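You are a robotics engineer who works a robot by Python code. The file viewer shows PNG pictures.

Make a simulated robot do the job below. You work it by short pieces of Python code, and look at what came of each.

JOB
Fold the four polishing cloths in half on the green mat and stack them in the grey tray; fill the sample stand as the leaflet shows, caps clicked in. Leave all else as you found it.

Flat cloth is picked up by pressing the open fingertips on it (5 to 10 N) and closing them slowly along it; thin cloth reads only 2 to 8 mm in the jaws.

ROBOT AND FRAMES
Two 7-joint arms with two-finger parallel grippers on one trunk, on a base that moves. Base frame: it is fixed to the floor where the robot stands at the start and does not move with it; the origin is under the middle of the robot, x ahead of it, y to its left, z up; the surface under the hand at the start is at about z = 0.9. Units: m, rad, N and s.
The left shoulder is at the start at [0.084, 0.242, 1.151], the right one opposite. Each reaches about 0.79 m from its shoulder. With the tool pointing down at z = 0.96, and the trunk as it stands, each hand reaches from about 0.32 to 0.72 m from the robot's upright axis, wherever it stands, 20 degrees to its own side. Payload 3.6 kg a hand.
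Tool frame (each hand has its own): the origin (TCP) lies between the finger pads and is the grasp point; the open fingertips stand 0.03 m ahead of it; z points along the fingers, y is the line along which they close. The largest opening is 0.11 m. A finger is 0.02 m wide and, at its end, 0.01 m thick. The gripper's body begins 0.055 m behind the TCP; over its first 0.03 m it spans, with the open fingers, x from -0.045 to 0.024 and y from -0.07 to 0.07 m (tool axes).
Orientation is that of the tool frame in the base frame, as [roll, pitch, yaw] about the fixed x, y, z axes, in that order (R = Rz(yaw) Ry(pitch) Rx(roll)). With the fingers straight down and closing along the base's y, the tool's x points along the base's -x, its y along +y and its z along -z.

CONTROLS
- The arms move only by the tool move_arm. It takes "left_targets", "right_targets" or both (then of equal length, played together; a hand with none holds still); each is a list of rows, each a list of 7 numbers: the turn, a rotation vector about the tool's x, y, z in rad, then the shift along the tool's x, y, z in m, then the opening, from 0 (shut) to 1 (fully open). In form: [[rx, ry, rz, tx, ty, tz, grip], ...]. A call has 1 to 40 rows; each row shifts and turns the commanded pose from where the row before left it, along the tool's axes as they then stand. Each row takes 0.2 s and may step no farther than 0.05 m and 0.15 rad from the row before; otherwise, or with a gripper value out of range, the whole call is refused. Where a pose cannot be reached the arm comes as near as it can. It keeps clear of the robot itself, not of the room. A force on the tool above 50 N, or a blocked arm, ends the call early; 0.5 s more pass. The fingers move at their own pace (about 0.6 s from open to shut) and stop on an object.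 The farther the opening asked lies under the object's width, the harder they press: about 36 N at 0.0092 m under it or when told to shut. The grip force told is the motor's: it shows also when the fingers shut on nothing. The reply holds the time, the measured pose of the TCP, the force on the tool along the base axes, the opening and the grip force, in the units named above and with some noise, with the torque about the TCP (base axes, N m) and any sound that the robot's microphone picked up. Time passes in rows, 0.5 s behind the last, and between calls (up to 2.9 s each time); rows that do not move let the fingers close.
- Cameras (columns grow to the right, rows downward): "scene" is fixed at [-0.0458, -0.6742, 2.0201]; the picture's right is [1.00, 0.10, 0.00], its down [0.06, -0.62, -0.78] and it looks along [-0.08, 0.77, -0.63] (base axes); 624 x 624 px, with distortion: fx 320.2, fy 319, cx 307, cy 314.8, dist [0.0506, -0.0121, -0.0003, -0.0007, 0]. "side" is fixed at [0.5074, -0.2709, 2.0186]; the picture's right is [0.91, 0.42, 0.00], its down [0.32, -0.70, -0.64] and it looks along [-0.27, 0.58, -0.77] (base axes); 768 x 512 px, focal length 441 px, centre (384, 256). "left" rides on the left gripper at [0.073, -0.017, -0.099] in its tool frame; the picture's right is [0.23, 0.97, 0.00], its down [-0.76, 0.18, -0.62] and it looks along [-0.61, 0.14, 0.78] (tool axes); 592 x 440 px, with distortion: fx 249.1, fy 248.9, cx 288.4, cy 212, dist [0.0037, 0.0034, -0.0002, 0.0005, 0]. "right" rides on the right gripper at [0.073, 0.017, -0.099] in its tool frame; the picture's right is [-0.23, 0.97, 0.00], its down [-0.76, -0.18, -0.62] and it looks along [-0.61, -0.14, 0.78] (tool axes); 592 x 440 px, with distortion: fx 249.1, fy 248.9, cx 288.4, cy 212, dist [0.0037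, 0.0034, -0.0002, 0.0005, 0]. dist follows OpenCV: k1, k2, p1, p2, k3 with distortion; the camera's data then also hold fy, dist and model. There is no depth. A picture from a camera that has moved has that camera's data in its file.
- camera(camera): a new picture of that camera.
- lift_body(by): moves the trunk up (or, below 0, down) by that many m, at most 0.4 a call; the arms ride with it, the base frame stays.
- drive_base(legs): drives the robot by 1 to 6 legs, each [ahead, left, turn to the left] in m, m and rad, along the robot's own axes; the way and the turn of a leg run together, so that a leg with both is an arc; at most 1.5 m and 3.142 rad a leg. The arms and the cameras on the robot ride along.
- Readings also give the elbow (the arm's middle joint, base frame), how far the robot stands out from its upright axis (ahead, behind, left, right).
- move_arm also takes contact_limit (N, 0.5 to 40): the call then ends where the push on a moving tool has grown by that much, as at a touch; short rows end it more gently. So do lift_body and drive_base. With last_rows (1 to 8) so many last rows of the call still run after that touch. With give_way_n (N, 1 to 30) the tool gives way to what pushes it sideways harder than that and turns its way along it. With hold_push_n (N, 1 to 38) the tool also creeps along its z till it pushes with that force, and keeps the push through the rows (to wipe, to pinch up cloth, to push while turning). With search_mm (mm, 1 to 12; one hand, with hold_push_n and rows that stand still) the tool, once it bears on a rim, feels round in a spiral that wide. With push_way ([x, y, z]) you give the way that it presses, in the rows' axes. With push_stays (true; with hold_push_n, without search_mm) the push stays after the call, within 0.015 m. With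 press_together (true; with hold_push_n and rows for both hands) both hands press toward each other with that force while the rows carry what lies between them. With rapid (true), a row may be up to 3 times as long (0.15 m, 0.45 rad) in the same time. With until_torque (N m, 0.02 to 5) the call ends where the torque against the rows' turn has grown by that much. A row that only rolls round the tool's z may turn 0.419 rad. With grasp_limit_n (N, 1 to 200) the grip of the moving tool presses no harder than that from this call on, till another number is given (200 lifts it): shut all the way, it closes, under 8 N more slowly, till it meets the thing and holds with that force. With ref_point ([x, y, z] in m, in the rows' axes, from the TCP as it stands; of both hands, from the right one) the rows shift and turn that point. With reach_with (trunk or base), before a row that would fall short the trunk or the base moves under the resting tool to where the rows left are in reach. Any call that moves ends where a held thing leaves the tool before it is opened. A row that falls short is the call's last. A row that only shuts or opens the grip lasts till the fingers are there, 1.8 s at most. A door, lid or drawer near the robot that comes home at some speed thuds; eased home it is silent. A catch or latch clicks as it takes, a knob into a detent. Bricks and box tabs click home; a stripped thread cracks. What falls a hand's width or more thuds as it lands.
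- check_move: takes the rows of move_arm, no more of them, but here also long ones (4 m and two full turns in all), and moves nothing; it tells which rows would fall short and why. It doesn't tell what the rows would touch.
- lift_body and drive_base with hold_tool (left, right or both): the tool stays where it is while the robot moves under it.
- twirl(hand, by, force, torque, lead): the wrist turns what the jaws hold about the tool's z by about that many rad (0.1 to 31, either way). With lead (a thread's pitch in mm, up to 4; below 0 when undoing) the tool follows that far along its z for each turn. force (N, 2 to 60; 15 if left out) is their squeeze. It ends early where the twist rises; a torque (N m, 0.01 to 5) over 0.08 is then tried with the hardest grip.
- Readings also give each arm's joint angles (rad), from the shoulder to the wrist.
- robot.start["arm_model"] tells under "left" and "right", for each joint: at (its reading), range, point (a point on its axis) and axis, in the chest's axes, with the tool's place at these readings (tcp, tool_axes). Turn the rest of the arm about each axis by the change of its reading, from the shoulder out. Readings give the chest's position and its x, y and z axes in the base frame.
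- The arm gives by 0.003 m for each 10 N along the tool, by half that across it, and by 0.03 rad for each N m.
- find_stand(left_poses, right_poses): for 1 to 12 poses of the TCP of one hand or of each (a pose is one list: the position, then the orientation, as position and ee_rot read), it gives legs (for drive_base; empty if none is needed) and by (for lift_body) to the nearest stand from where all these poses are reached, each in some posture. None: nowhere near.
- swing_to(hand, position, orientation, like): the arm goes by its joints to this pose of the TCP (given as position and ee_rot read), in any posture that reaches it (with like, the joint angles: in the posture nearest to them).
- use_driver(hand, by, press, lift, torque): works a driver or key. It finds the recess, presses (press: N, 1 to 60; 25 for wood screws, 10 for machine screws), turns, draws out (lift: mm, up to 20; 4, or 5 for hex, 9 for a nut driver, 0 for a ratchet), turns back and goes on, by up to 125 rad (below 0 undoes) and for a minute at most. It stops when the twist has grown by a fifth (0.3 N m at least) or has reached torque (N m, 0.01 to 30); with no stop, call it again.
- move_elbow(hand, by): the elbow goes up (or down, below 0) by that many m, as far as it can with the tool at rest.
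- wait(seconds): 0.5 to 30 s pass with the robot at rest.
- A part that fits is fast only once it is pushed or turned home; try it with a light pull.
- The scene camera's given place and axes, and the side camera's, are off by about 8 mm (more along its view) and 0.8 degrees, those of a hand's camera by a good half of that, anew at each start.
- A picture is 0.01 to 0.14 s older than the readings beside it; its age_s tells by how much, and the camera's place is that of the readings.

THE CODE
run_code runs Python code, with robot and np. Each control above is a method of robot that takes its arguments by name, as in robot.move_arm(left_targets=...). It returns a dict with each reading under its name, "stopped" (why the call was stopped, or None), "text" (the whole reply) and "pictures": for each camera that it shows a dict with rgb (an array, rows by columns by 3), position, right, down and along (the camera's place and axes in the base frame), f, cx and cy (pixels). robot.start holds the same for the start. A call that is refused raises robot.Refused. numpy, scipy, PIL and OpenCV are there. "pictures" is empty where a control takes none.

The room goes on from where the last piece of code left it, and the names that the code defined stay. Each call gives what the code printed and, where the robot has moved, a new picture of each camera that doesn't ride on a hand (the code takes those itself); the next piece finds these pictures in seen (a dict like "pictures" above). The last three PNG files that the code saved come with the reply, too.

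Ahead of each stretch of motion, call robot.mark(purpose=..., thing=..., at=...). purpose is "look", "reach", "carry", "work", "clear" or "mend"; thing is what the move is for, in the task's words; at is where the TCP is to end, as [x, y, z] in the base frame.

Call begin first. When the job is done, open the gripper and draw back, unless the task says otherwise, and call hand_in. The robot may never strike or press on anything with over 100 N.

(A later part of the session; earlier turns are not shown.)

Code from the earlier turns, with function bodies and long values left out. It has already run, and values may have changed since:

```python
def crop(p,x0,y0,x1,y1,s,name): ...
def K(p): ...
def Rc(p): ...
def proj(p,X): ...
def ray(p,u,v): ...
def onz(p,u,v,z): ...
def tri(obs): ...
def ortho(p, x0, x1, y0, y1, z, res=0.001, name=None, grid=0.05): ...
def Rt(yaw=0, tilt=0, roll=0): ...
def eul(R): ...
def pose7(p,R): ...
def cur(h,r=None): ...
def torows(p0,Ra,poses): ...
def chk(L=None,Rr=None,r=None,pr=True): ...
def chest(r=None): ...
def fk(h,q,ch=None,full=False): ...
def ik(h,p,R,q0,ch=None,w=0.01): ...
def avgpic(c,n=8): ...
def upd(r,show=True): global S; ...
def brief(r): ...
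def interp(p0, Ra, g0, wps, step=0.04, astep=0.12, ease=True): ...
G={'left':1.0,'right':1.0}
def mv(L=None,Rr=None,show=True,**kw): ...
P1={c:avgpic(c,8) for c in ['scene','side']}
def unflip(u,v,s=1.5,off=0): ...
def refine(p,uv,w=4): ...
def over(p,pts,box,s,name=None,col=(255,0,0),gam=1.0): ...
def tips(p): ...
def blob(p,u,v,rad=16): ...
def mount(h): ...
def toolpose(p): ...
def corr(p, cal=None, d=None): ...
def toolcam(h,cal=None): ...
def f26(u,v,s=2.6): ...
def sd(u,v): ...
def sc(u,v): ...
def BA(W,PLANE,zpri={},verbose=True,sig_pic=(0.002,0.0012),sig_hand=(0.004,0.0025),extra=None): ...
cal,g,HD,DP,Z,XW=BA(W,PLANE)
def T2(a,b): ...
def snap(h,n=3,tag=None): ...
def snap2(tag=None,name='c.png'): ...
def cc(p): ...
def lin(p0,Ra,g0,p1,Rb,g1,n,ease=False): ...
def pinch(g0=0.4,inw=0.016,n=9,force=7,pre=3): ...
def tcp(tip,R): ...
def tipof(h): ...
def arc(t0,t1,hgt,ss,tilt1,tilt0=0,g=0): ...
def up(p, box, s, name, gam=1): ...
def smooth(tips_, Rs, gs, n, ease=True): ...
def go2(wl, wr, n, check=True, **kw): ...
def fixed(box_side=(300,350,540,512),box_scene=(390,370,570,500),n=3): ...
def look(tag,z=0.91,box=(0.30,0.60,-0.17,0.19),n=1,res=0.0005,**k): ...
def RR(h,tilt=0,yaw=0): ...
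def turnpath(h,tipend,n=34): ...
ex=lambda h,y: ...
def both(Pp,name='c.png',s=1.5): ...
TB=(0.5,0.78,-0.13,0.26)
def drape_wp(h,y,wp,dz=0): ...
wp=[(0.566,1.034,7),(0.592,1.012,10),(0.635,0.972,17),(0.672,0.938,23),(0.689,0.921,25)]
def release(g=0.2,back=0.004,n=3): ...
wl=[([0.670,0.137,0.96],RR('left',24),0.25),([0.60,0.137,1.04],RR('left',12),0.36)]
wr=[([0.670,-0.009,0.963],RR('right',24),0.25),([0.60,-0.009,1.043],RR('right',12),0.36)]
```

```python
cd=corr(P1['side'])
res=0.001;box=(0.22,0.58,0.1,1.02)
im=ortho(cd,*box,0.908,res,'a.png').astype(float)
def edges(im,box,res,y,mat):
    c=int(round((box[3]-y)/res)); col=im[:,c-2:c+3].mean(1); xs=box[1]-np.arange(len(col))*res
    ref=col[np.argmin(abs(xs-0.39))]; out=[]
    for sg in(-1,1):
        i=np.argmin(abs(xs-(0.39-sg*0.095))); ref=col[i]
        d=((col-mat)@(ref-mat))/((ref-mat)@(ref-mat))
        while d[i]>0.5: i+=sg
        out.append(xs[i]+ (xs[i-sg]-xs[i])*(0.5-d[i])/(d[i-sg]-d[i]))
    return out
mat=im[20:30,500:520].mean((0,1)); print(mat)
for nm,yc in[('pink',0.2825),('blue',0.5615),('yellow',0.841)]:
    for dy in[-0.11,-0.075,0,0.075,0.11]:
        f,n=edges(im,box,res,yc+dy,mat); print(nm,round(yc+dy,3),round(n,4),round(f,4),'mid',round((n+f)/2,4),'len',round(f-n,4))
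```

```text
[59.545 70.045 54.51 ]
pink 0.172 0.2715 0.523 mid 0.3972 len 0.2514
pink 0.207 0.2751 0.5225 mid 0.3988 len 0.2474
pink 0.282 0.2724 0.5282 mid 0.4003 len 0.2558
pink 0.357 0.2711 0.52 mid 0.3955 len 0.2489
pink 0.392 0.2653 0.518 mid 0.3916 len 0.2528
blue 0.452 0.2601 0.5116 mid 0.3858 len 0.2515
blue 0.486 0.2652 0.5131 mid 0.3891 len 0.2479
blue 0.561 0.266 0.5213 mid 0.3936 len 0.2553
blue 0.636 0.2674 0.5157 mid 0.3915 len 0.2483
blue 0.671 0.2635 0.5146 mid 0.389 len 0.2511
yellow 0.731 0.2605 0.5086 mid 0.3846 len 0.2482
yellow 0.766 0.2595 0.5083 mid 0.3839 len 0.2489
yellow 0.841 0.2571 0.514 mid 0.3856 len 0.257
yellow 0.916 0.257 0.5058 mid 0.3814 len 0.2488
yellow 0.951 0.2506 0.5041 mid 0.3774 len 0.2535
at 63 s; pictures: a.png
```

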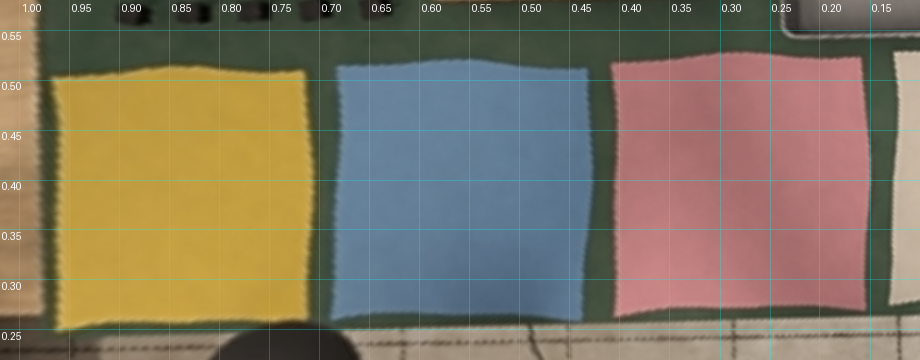

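```python
ZT={'left':0.9075,'right':0.9105}   # told tip height at touch on one layer
def told(h,X): return np.array([X[0],X[1],X[2]])-np.r_[HD[h][3:5],0]
def reach_mid(name,xl,xr,yc,g=0.36,n=10,dy=0.078,via=None):
    w={}
    for h,x,s in(('left',xl,1),('right',xr,-1)):
        t=told(h,[x,yc+s*dy,ZT[h]+0.006]); w[h]=([] if via is None else via[h])+[(t+[0.012,0,0.045],RR(h),g),(t,RR(h),g)]
    robot.mark(purpose='reach',thing=name,at=(w['left'][-1][0]+[0,0,0.03]).tolist())
    return go2(w['left'],w['right'],n)
robot.mark(purpose='reach',thing='pink polishing cloth',at=[0.3955,0.36,0.943])
r=upd(robot.drive_base(legs=[[0,0.2525,0]]))
r=reach_mid('pink polishing cloth',0.3955,0.3988,0.2825)
PB=(0.24,0.56,0.11,0.45)
A,Q=look('p_pre',z=0.908,box=PB,box_side=(330,280,560,450),box_scene=(380,320,560,460))
```

```text
t=65.5 stop=None base=[-0.0419, 0.2805, -0.001]
 l p=[0.5923, 0.3901, 1.0692] rot=[2.925, 0.006, 1.573] F=[-0.2, 0.0, 0.0] op=0.0392 gf=0.1
 r p=[0.5929, 0.245, 1.0728] rot=[-2.929, -0.005, -1.567] F=[-0.2, -0.3, -0.3] op=0.0395 gf=0.1 
t=67.9 stop=None base=[-0.042, 0.2806, -0.001]
 l p=[0.396, 0.3631, 0.9436] rot=[3.14, -0.004, 1.574] F=[0.0, -0.3, 0.1] op=0.0392 gf=0.1
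 r p=[0.3973, 0.2035, 0.946] rot=[-3.14, -0.002, -1.571] F=[-0.2, 0.1, -0.2] op=0.0395 gf=0.1 {"left joints allow a turn about the tool's z of": [5.585, -1.047], "right joints allow a turn about the tool's z of": [1.047, -5.585]}
at 68 s; pictures: scene, side, b.png, a.png, c.png
```

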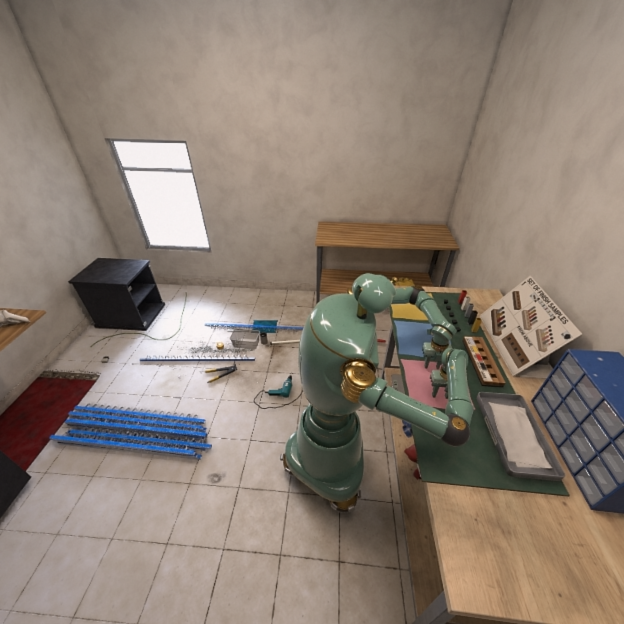

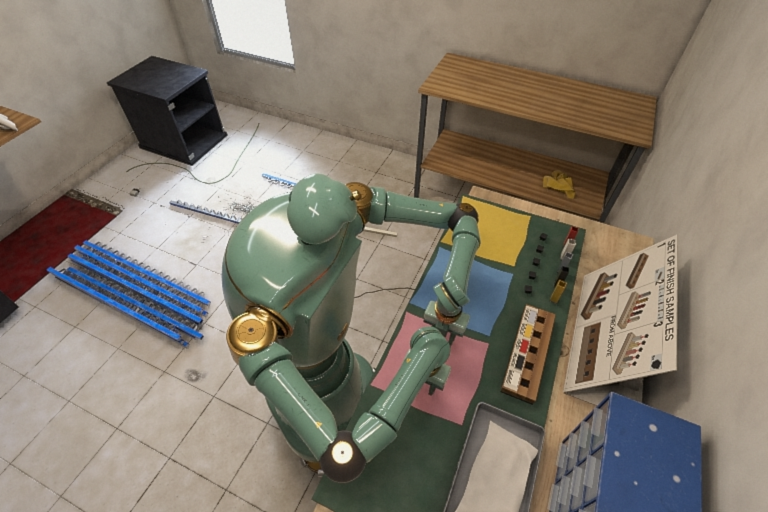

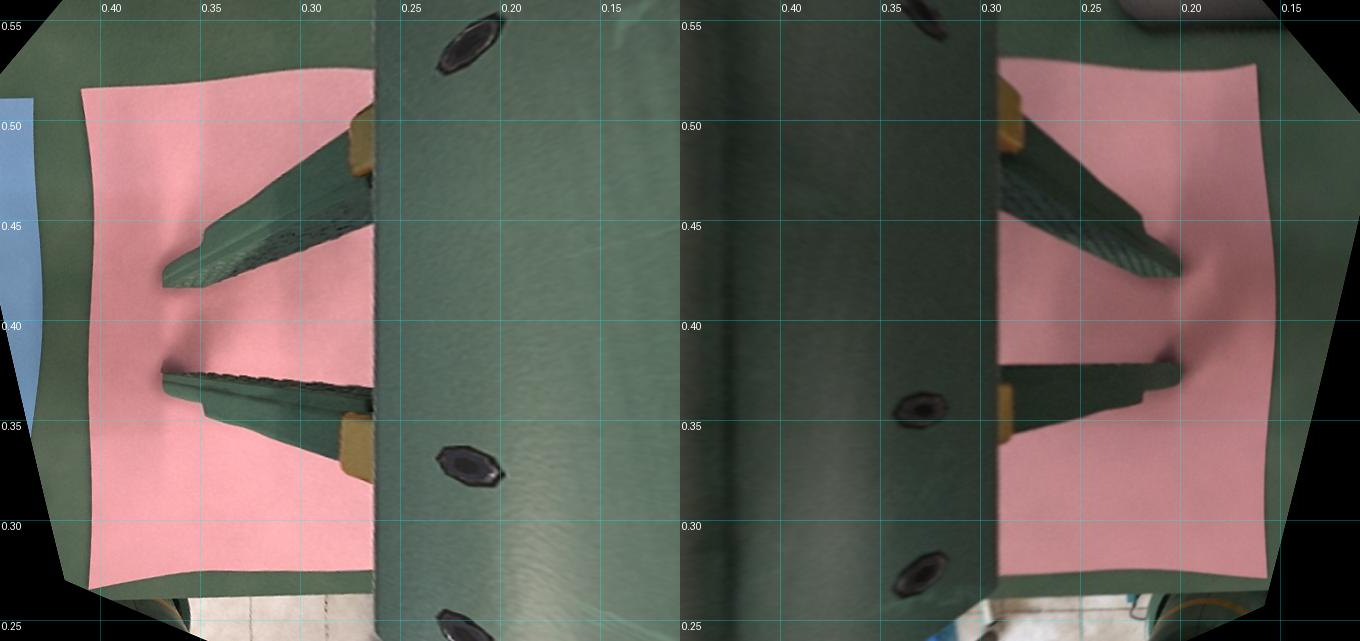

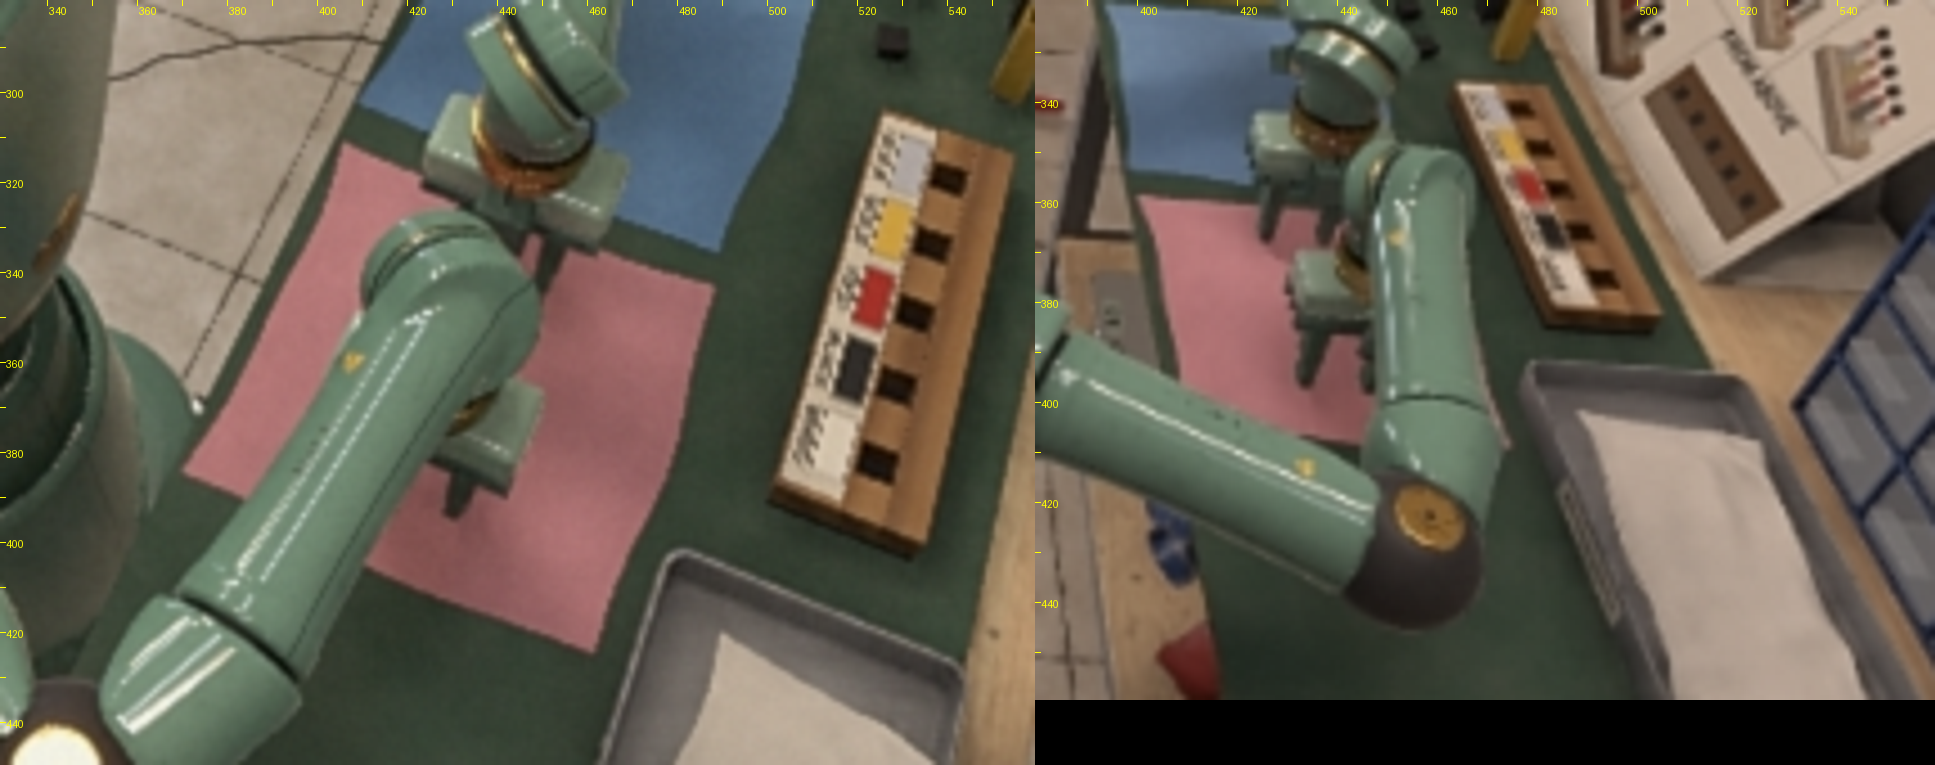

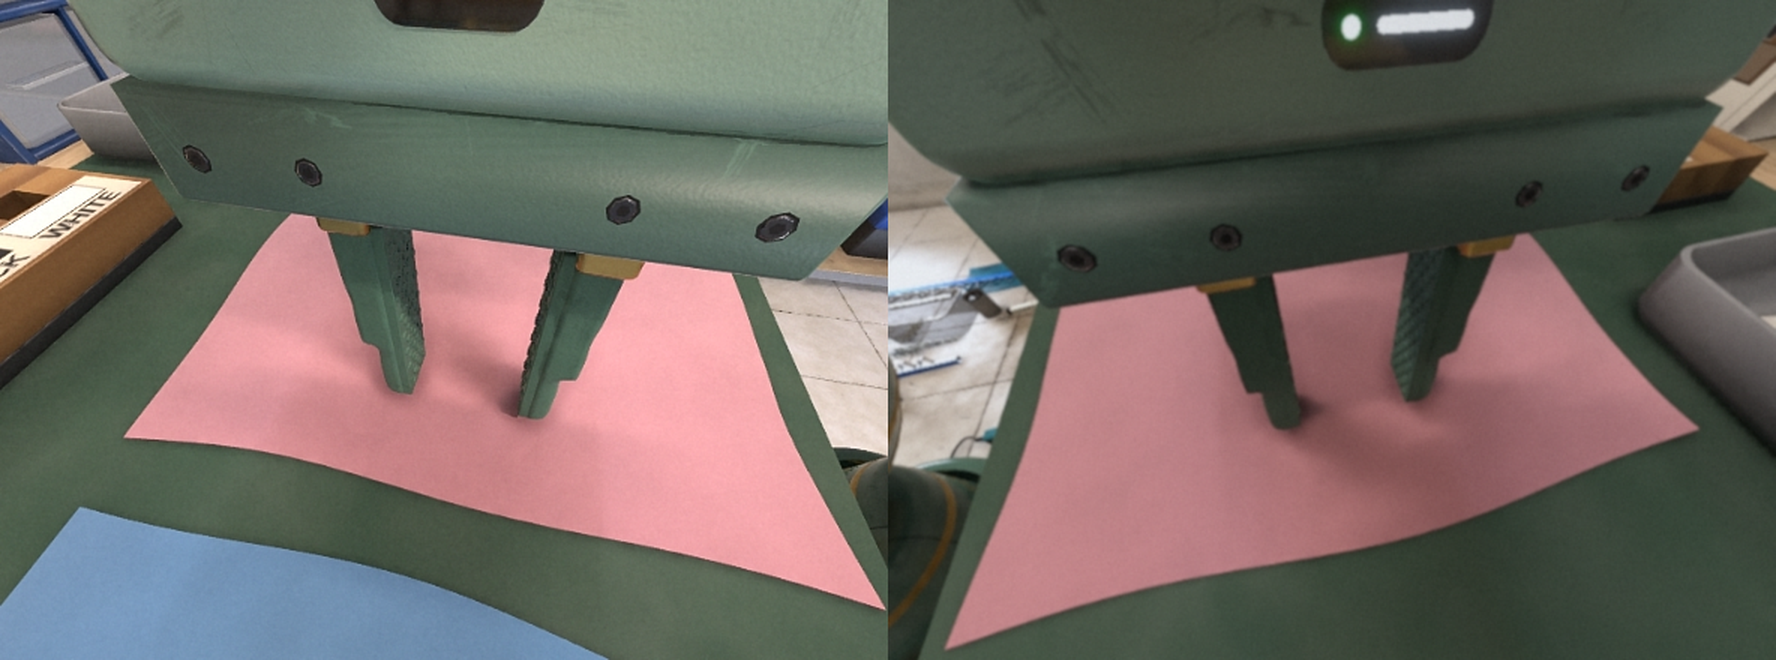

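```python
robot.mark(purpose='work',thing='pink polishing cloth',at=[0.396,0.363,0.938])
r=pinch(0.36,0.0,8,7,3)
ok=all(0.0012<r[h+'_opening']<0.009 for h in('left','right'))
A=snap2('p_pinch','d.png')
if ok:
    tl,tr=tipof('left'),tipof('right')
    robot.mark(purpose='work',thing='pink polishing cloth',at=[0.37,0.363,1.075])
    r=go2([(tl+[-0.005,-0.0005,0.07],RR('left'),0),(tl+[-0.025,-0.0005,0.138],RR('left'),0)],[(tr+[-0.005,0.0005,0.07],RR('right'),0),(tr+[-0.025,0.0005,0.138],RR('right'),0)],9)
A,Q=look('p_hang',z=0.93,box=PB,box_side=(330,280,560,450),box_scene=(380,320,560,460))
```

```text
t=70.2 stop=stopped in row 6 (left hand): the held thing left the tool; the commanded pose is now the measured one base=[-0.0419, 0.2806, -0.001]
 l p=[0.3959, 0.3628, 0.9372] rot=[-3.138, -0.004, 1.574] F=[-0.6, 0.1, 2.0] op=0.0241 gf=0.3
 r p=[0.3966, 0.2034, 0.9406] rot=[-3.136, 0.002, -1.571] F=[-0.2, -0.3, 1.8] op=0.0227 gf=1.1 {'left_mean force': [-0.49, 0.25, 4.53], 'right_mean force': [-0.07, -0.44, 4.56], "left joints allow a turn about the tool's z of": [5.585, -1.047], "right joints allow a turn about the tool's z of": [1.047, -5.585], 'stopped in row 6 (left hand)': 'the held thing left the tool; the commanded pose is now the measured one'}
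at 70 s; pictures: scene, side, b.png, a.png, c.png
```

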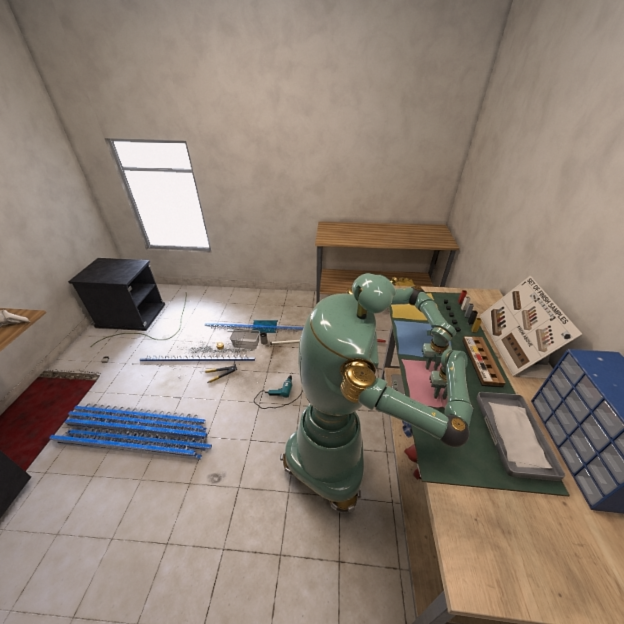

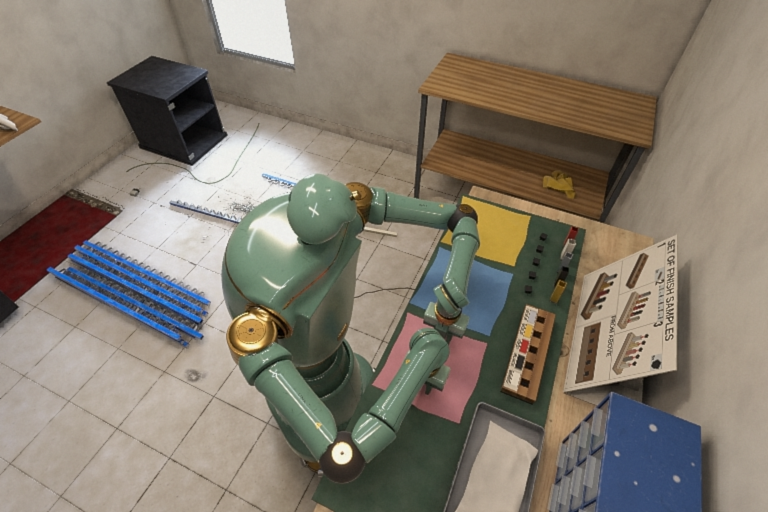

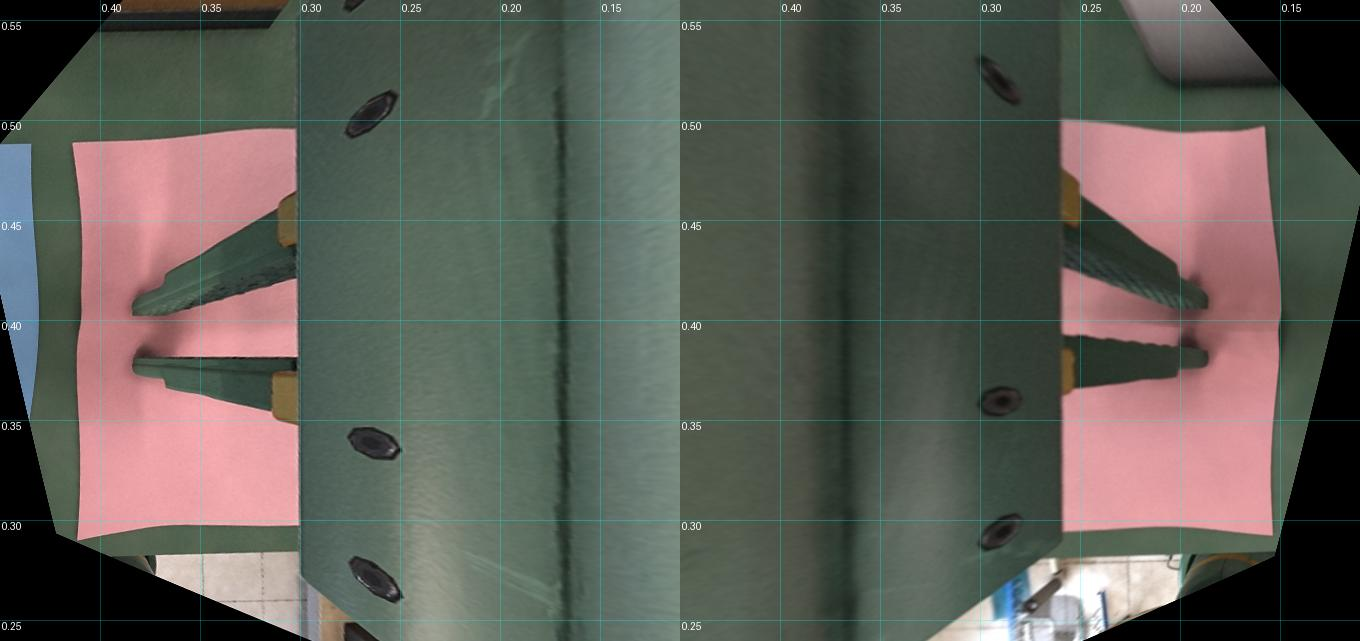

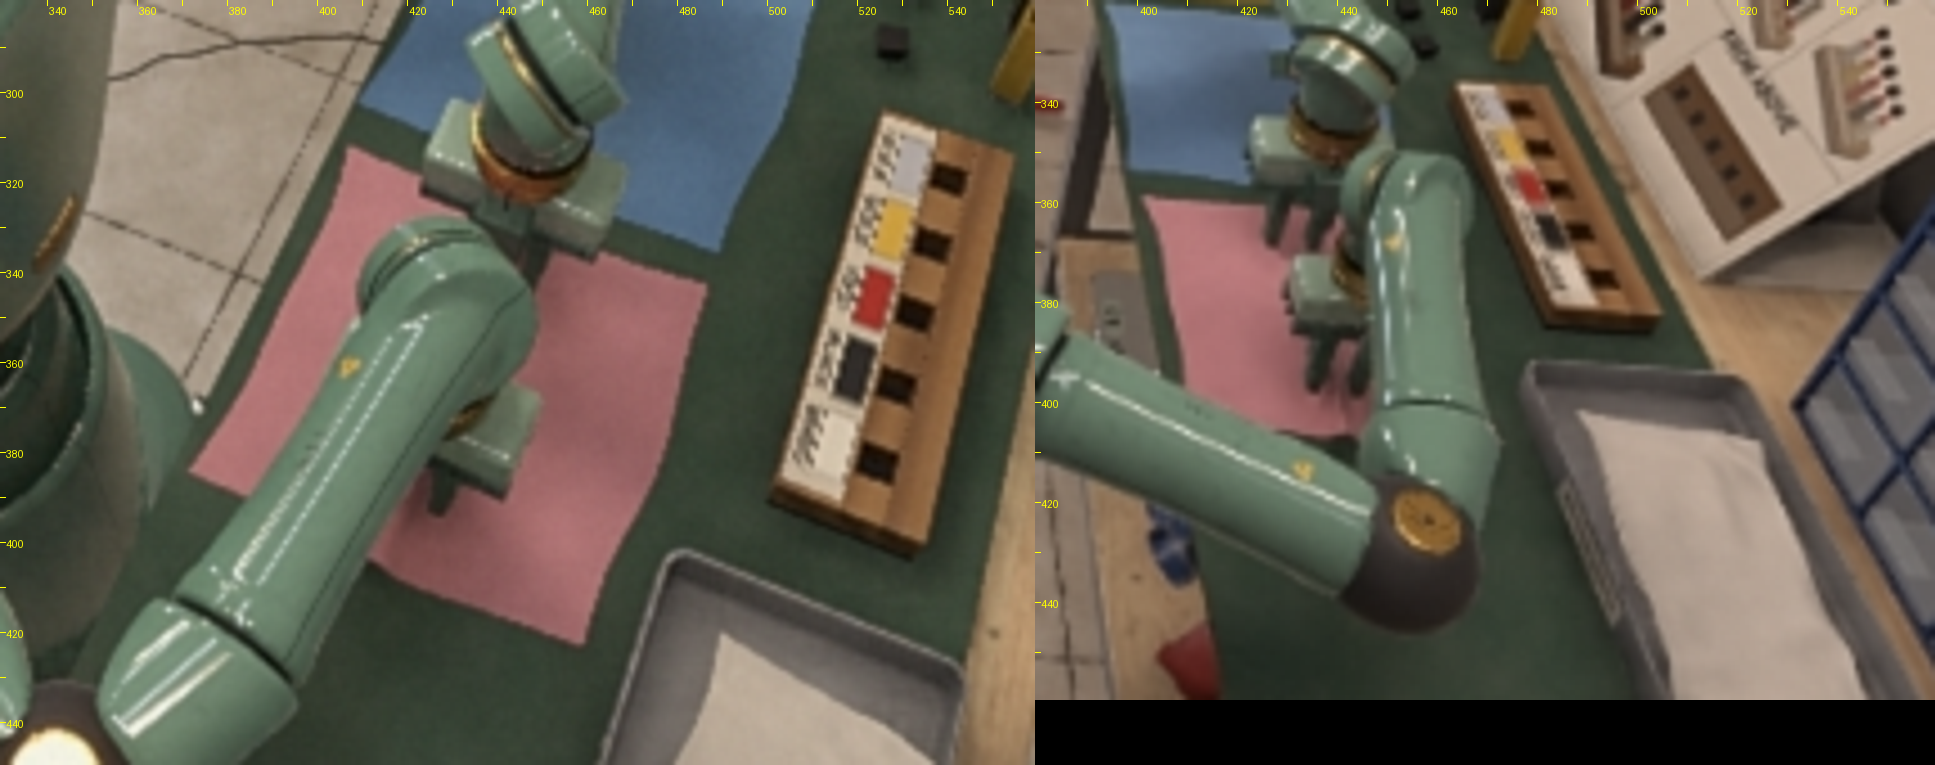

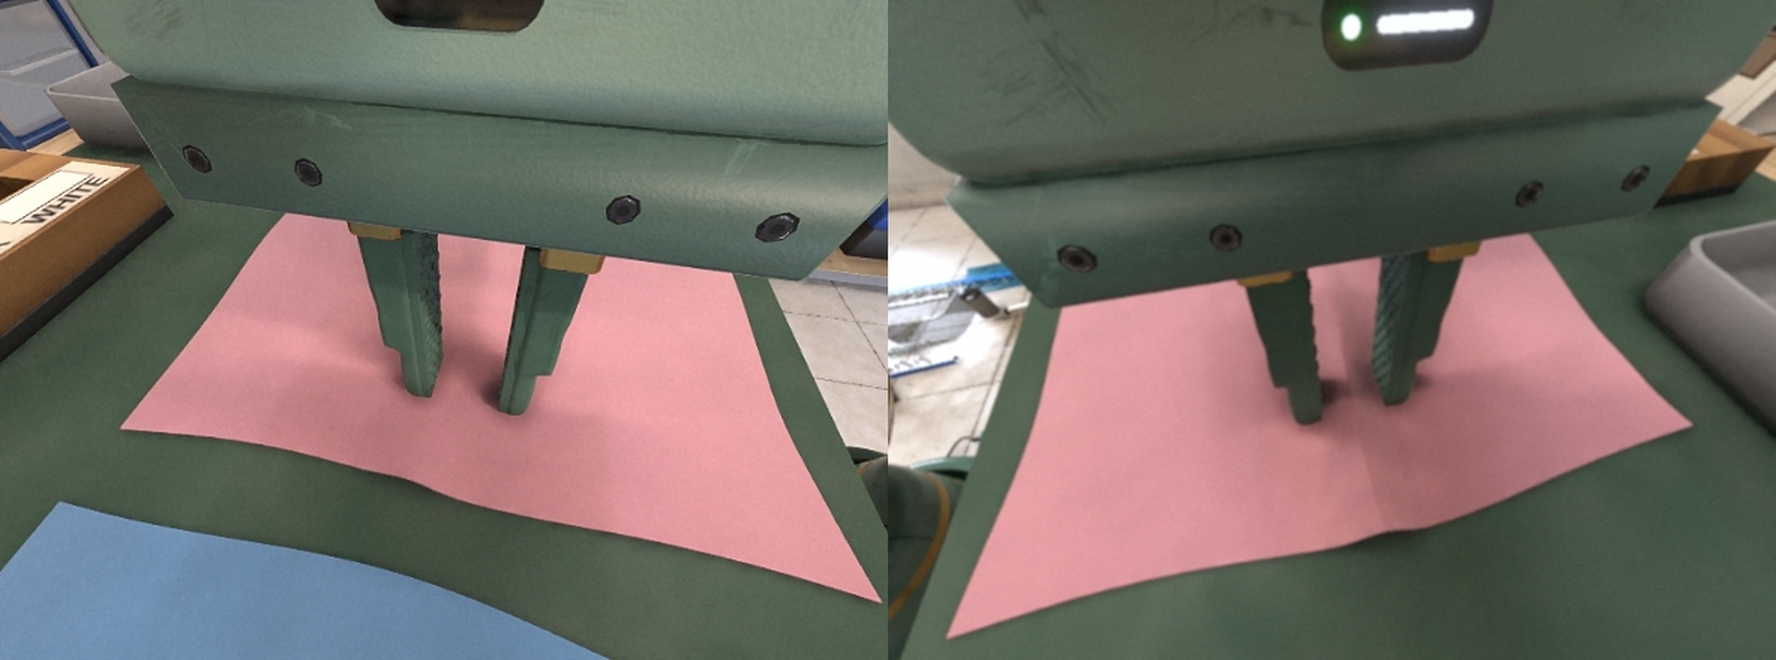

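```python
r=pinch(0.21,0.0,5,7,2)
ok=all(0.0012<r[h+'_opening']<0.009 for h in('left','right'))
A=snap2('p_pinch','d.png')
def lift_mid(name):
    tl,tr=tipof('left'),tipof('right')
    robot.mark(purpose='work',thing=name,at=(tl+[-0.03,0,0.168]).tolist())
    return go2([(tl+[-0.005,-0.0005,0.07],RR('left'),0),(tl+[-0.03,-0.0005,0.138],RR('left'),0)],[(tr+[-0.005,0.0005,0.07],RR('right'),0),(tr+[-0.03,0.0005,0.138],RR('right'),0)],9)
if ok: r=lift_mid('pink polishing cloth')
A,Q=look('p_hang',z=0.93,box=PB,box_side=(330,280,560,450),box_scene=(380,320,560,460))
```

```text
t=72.3 stop=stopped in row 5 (left hand): the held thing left the tool; the commanded pose is now the measured one base=[-0.0419, 0.2806, -0.001]
 l p=[0.3965, 0.3629, 0.9371] rot=[-3.136, -0.004, 1.574] F=[0.2, 0.3, 1.8] op=0.0088 gf=0.4
 r p=[0.3966, 0.2037, 0.9406] rot=[-3.136, 0.004, -1.573] F=[-0.3, -0.3, 1.1] op=0.0084 gf=0.0 {'left_mean force': [-0.23, 0.36, 6.56], 'right_mean force': [-0.68, -0.59, 6.89], "left joints allow a turn about the tool's z of": [5.585, -1.047], "right joints allow a turn about the tool's z of": [1.047, -5.585], 'stopped in row 5 (left hand)': 'the held thing left the tool; the commanded pose is now the measured one'}
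t=74.6 stop=None base=[-0.042, 0.2806, -0.001]
 l p=[0.3663, 0.3625, 1.075] rot=[3.137, -0.002, 1.576] F=[0.1, 0.0, 0.0] op=0.0 gf=28.3
 r p=[0.3675, 0.204, 1.0782] rot=[3.14, 0.0, -1.573] F=[-0.2, 0.0, -0.5] op=0.0021 gf=18.9 {"left joints allow a turn about the tool's z of": [5.411, -1.047], "right joints allow a turn about the tool's z of": [1.047, -5.411]}
at 76 s; pictures: scene, side, b.png, a.png, c.png
```

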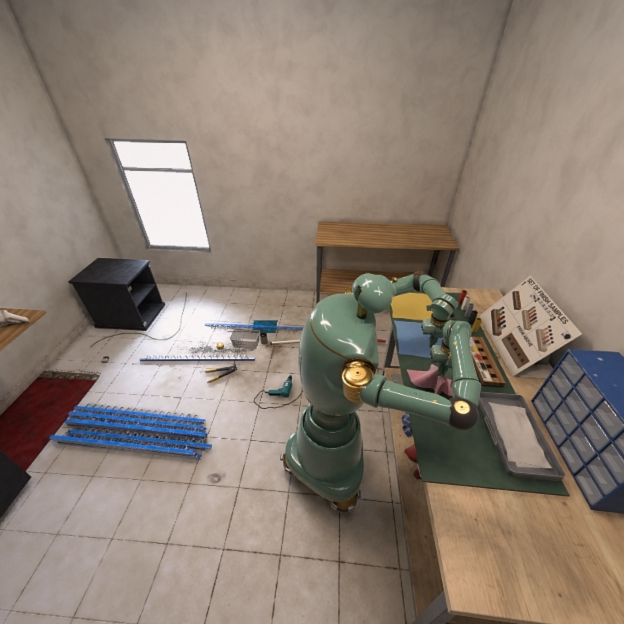

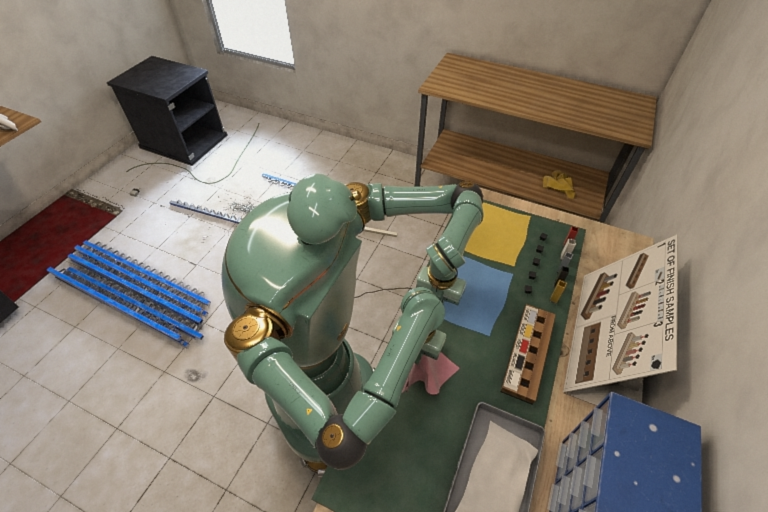

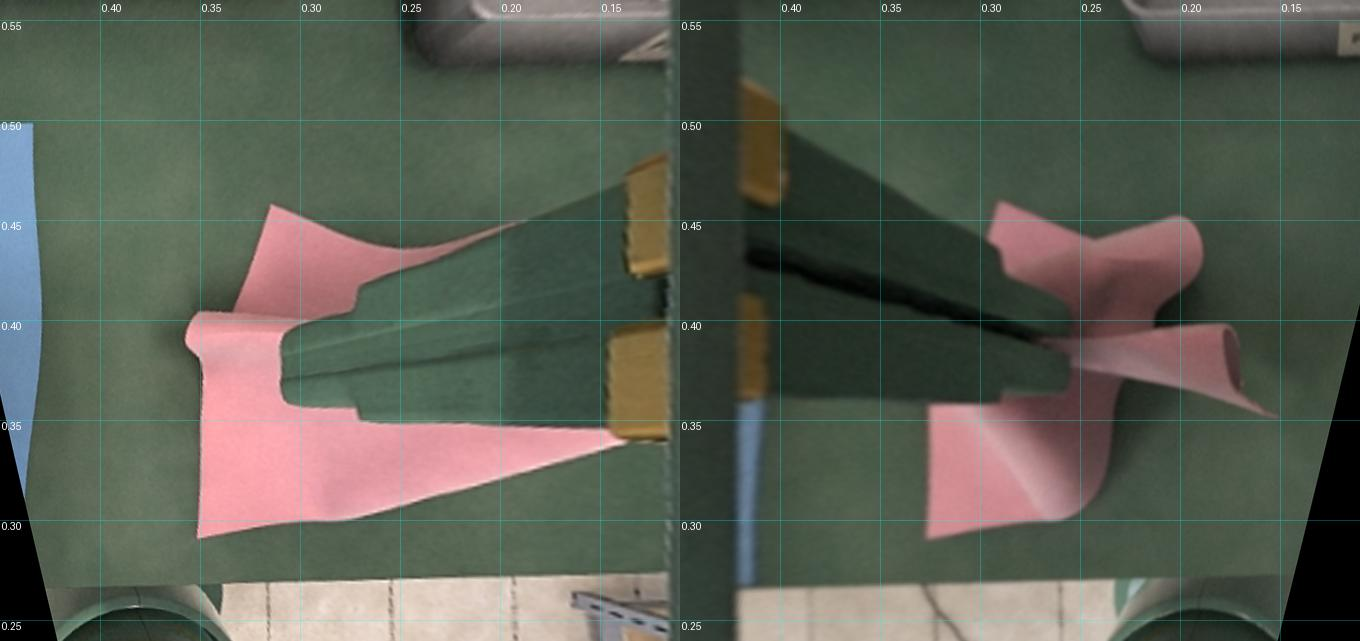

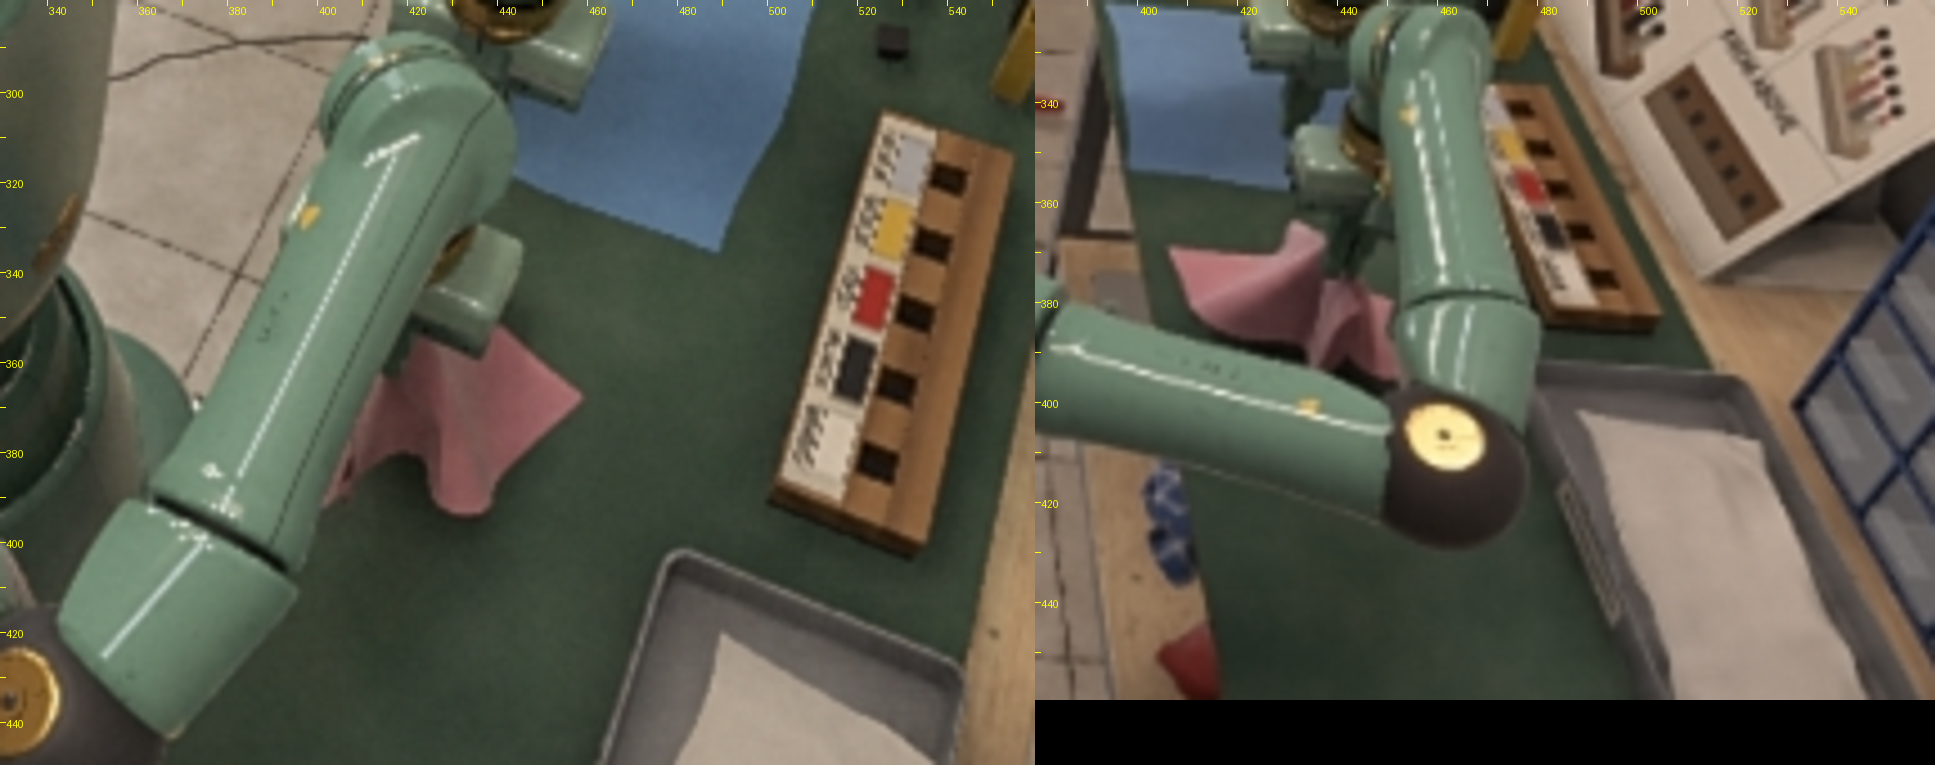

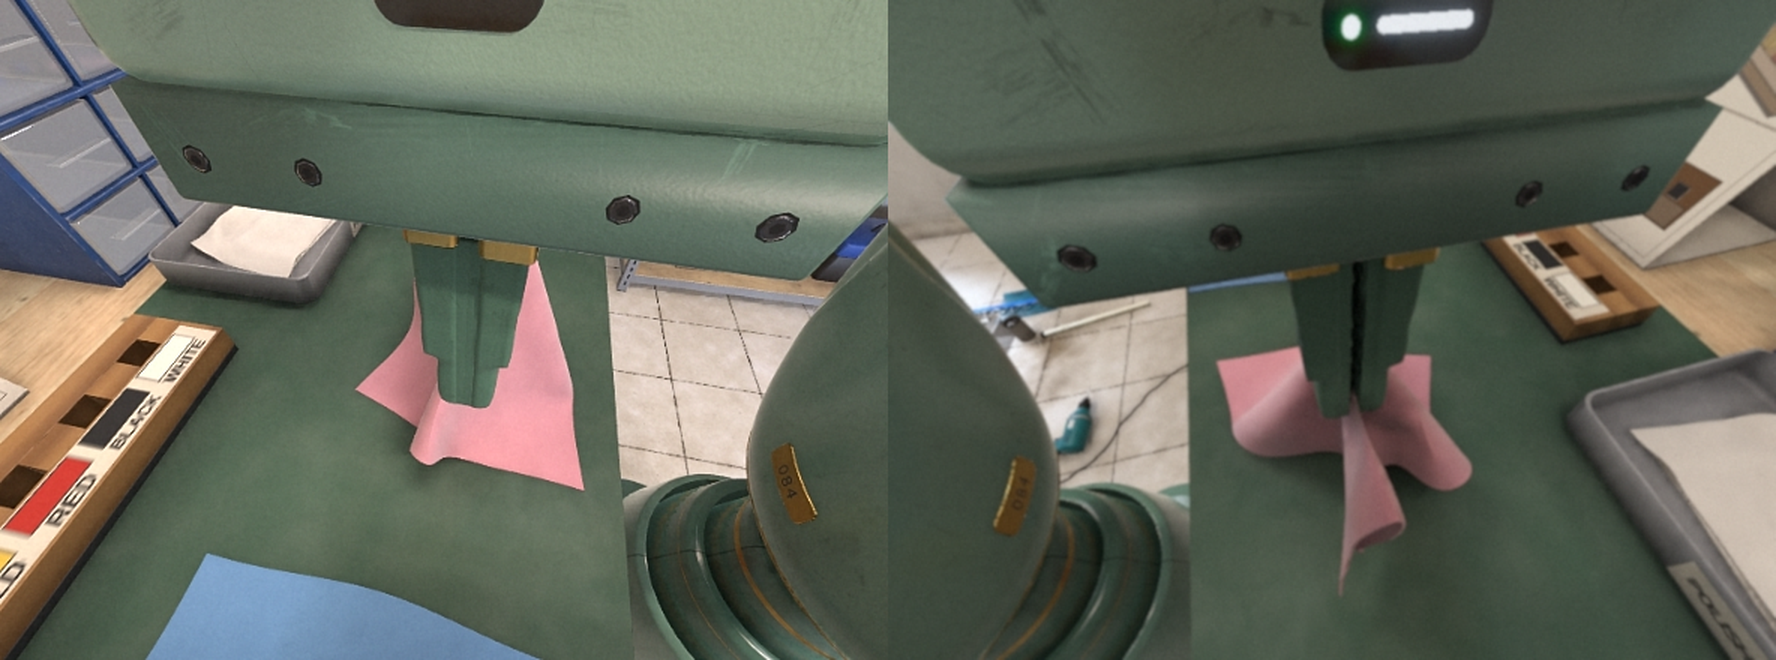

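```python
robot.mark(purpose='mend',thing='pink polishing cloth',at=[0.392,0.122,0.948])
G['left']=0.0
r=go2([([0.378,0.335,1.02],RR('left'),0.36),([0.39,0.285,0.965],RR('left'),0.36)],[([0.378,0.165,1.0],RR('right'),0),([0.392,0.122,0.918],RR('right'),0)],12)
PB2=(0.24,0.56,0.03,0.37)
A,Q=look('p_back',z=0.91,box=PB2,box_side=(330,300,560,480),box_scene=(380,330,560,470))
```

```text
t=78.5 stop=None base=[-0.042, 0.2806, -0.001]
 l p=[0.3892, 0.2845, 0.9946] rot=[3.139, 0.0, 1.569] F=[0.1, 0.0, 0.0] op=0.0399 gf=0.1
 r p=[0.3923, 0.1226, 0.9484] rot=[3.138, 0.003, -1.573] F=[-0.7, 0.3, 0.4] op=0.0024 gf=19.0 {"left joints allow a turn about the tool's z of": [5.585, -0.873], "right joints allow a turn about the tool's z of": [1.222, -5.411]}
at 79 s; pictures: scene, side, b.png, a.png, c.png
```

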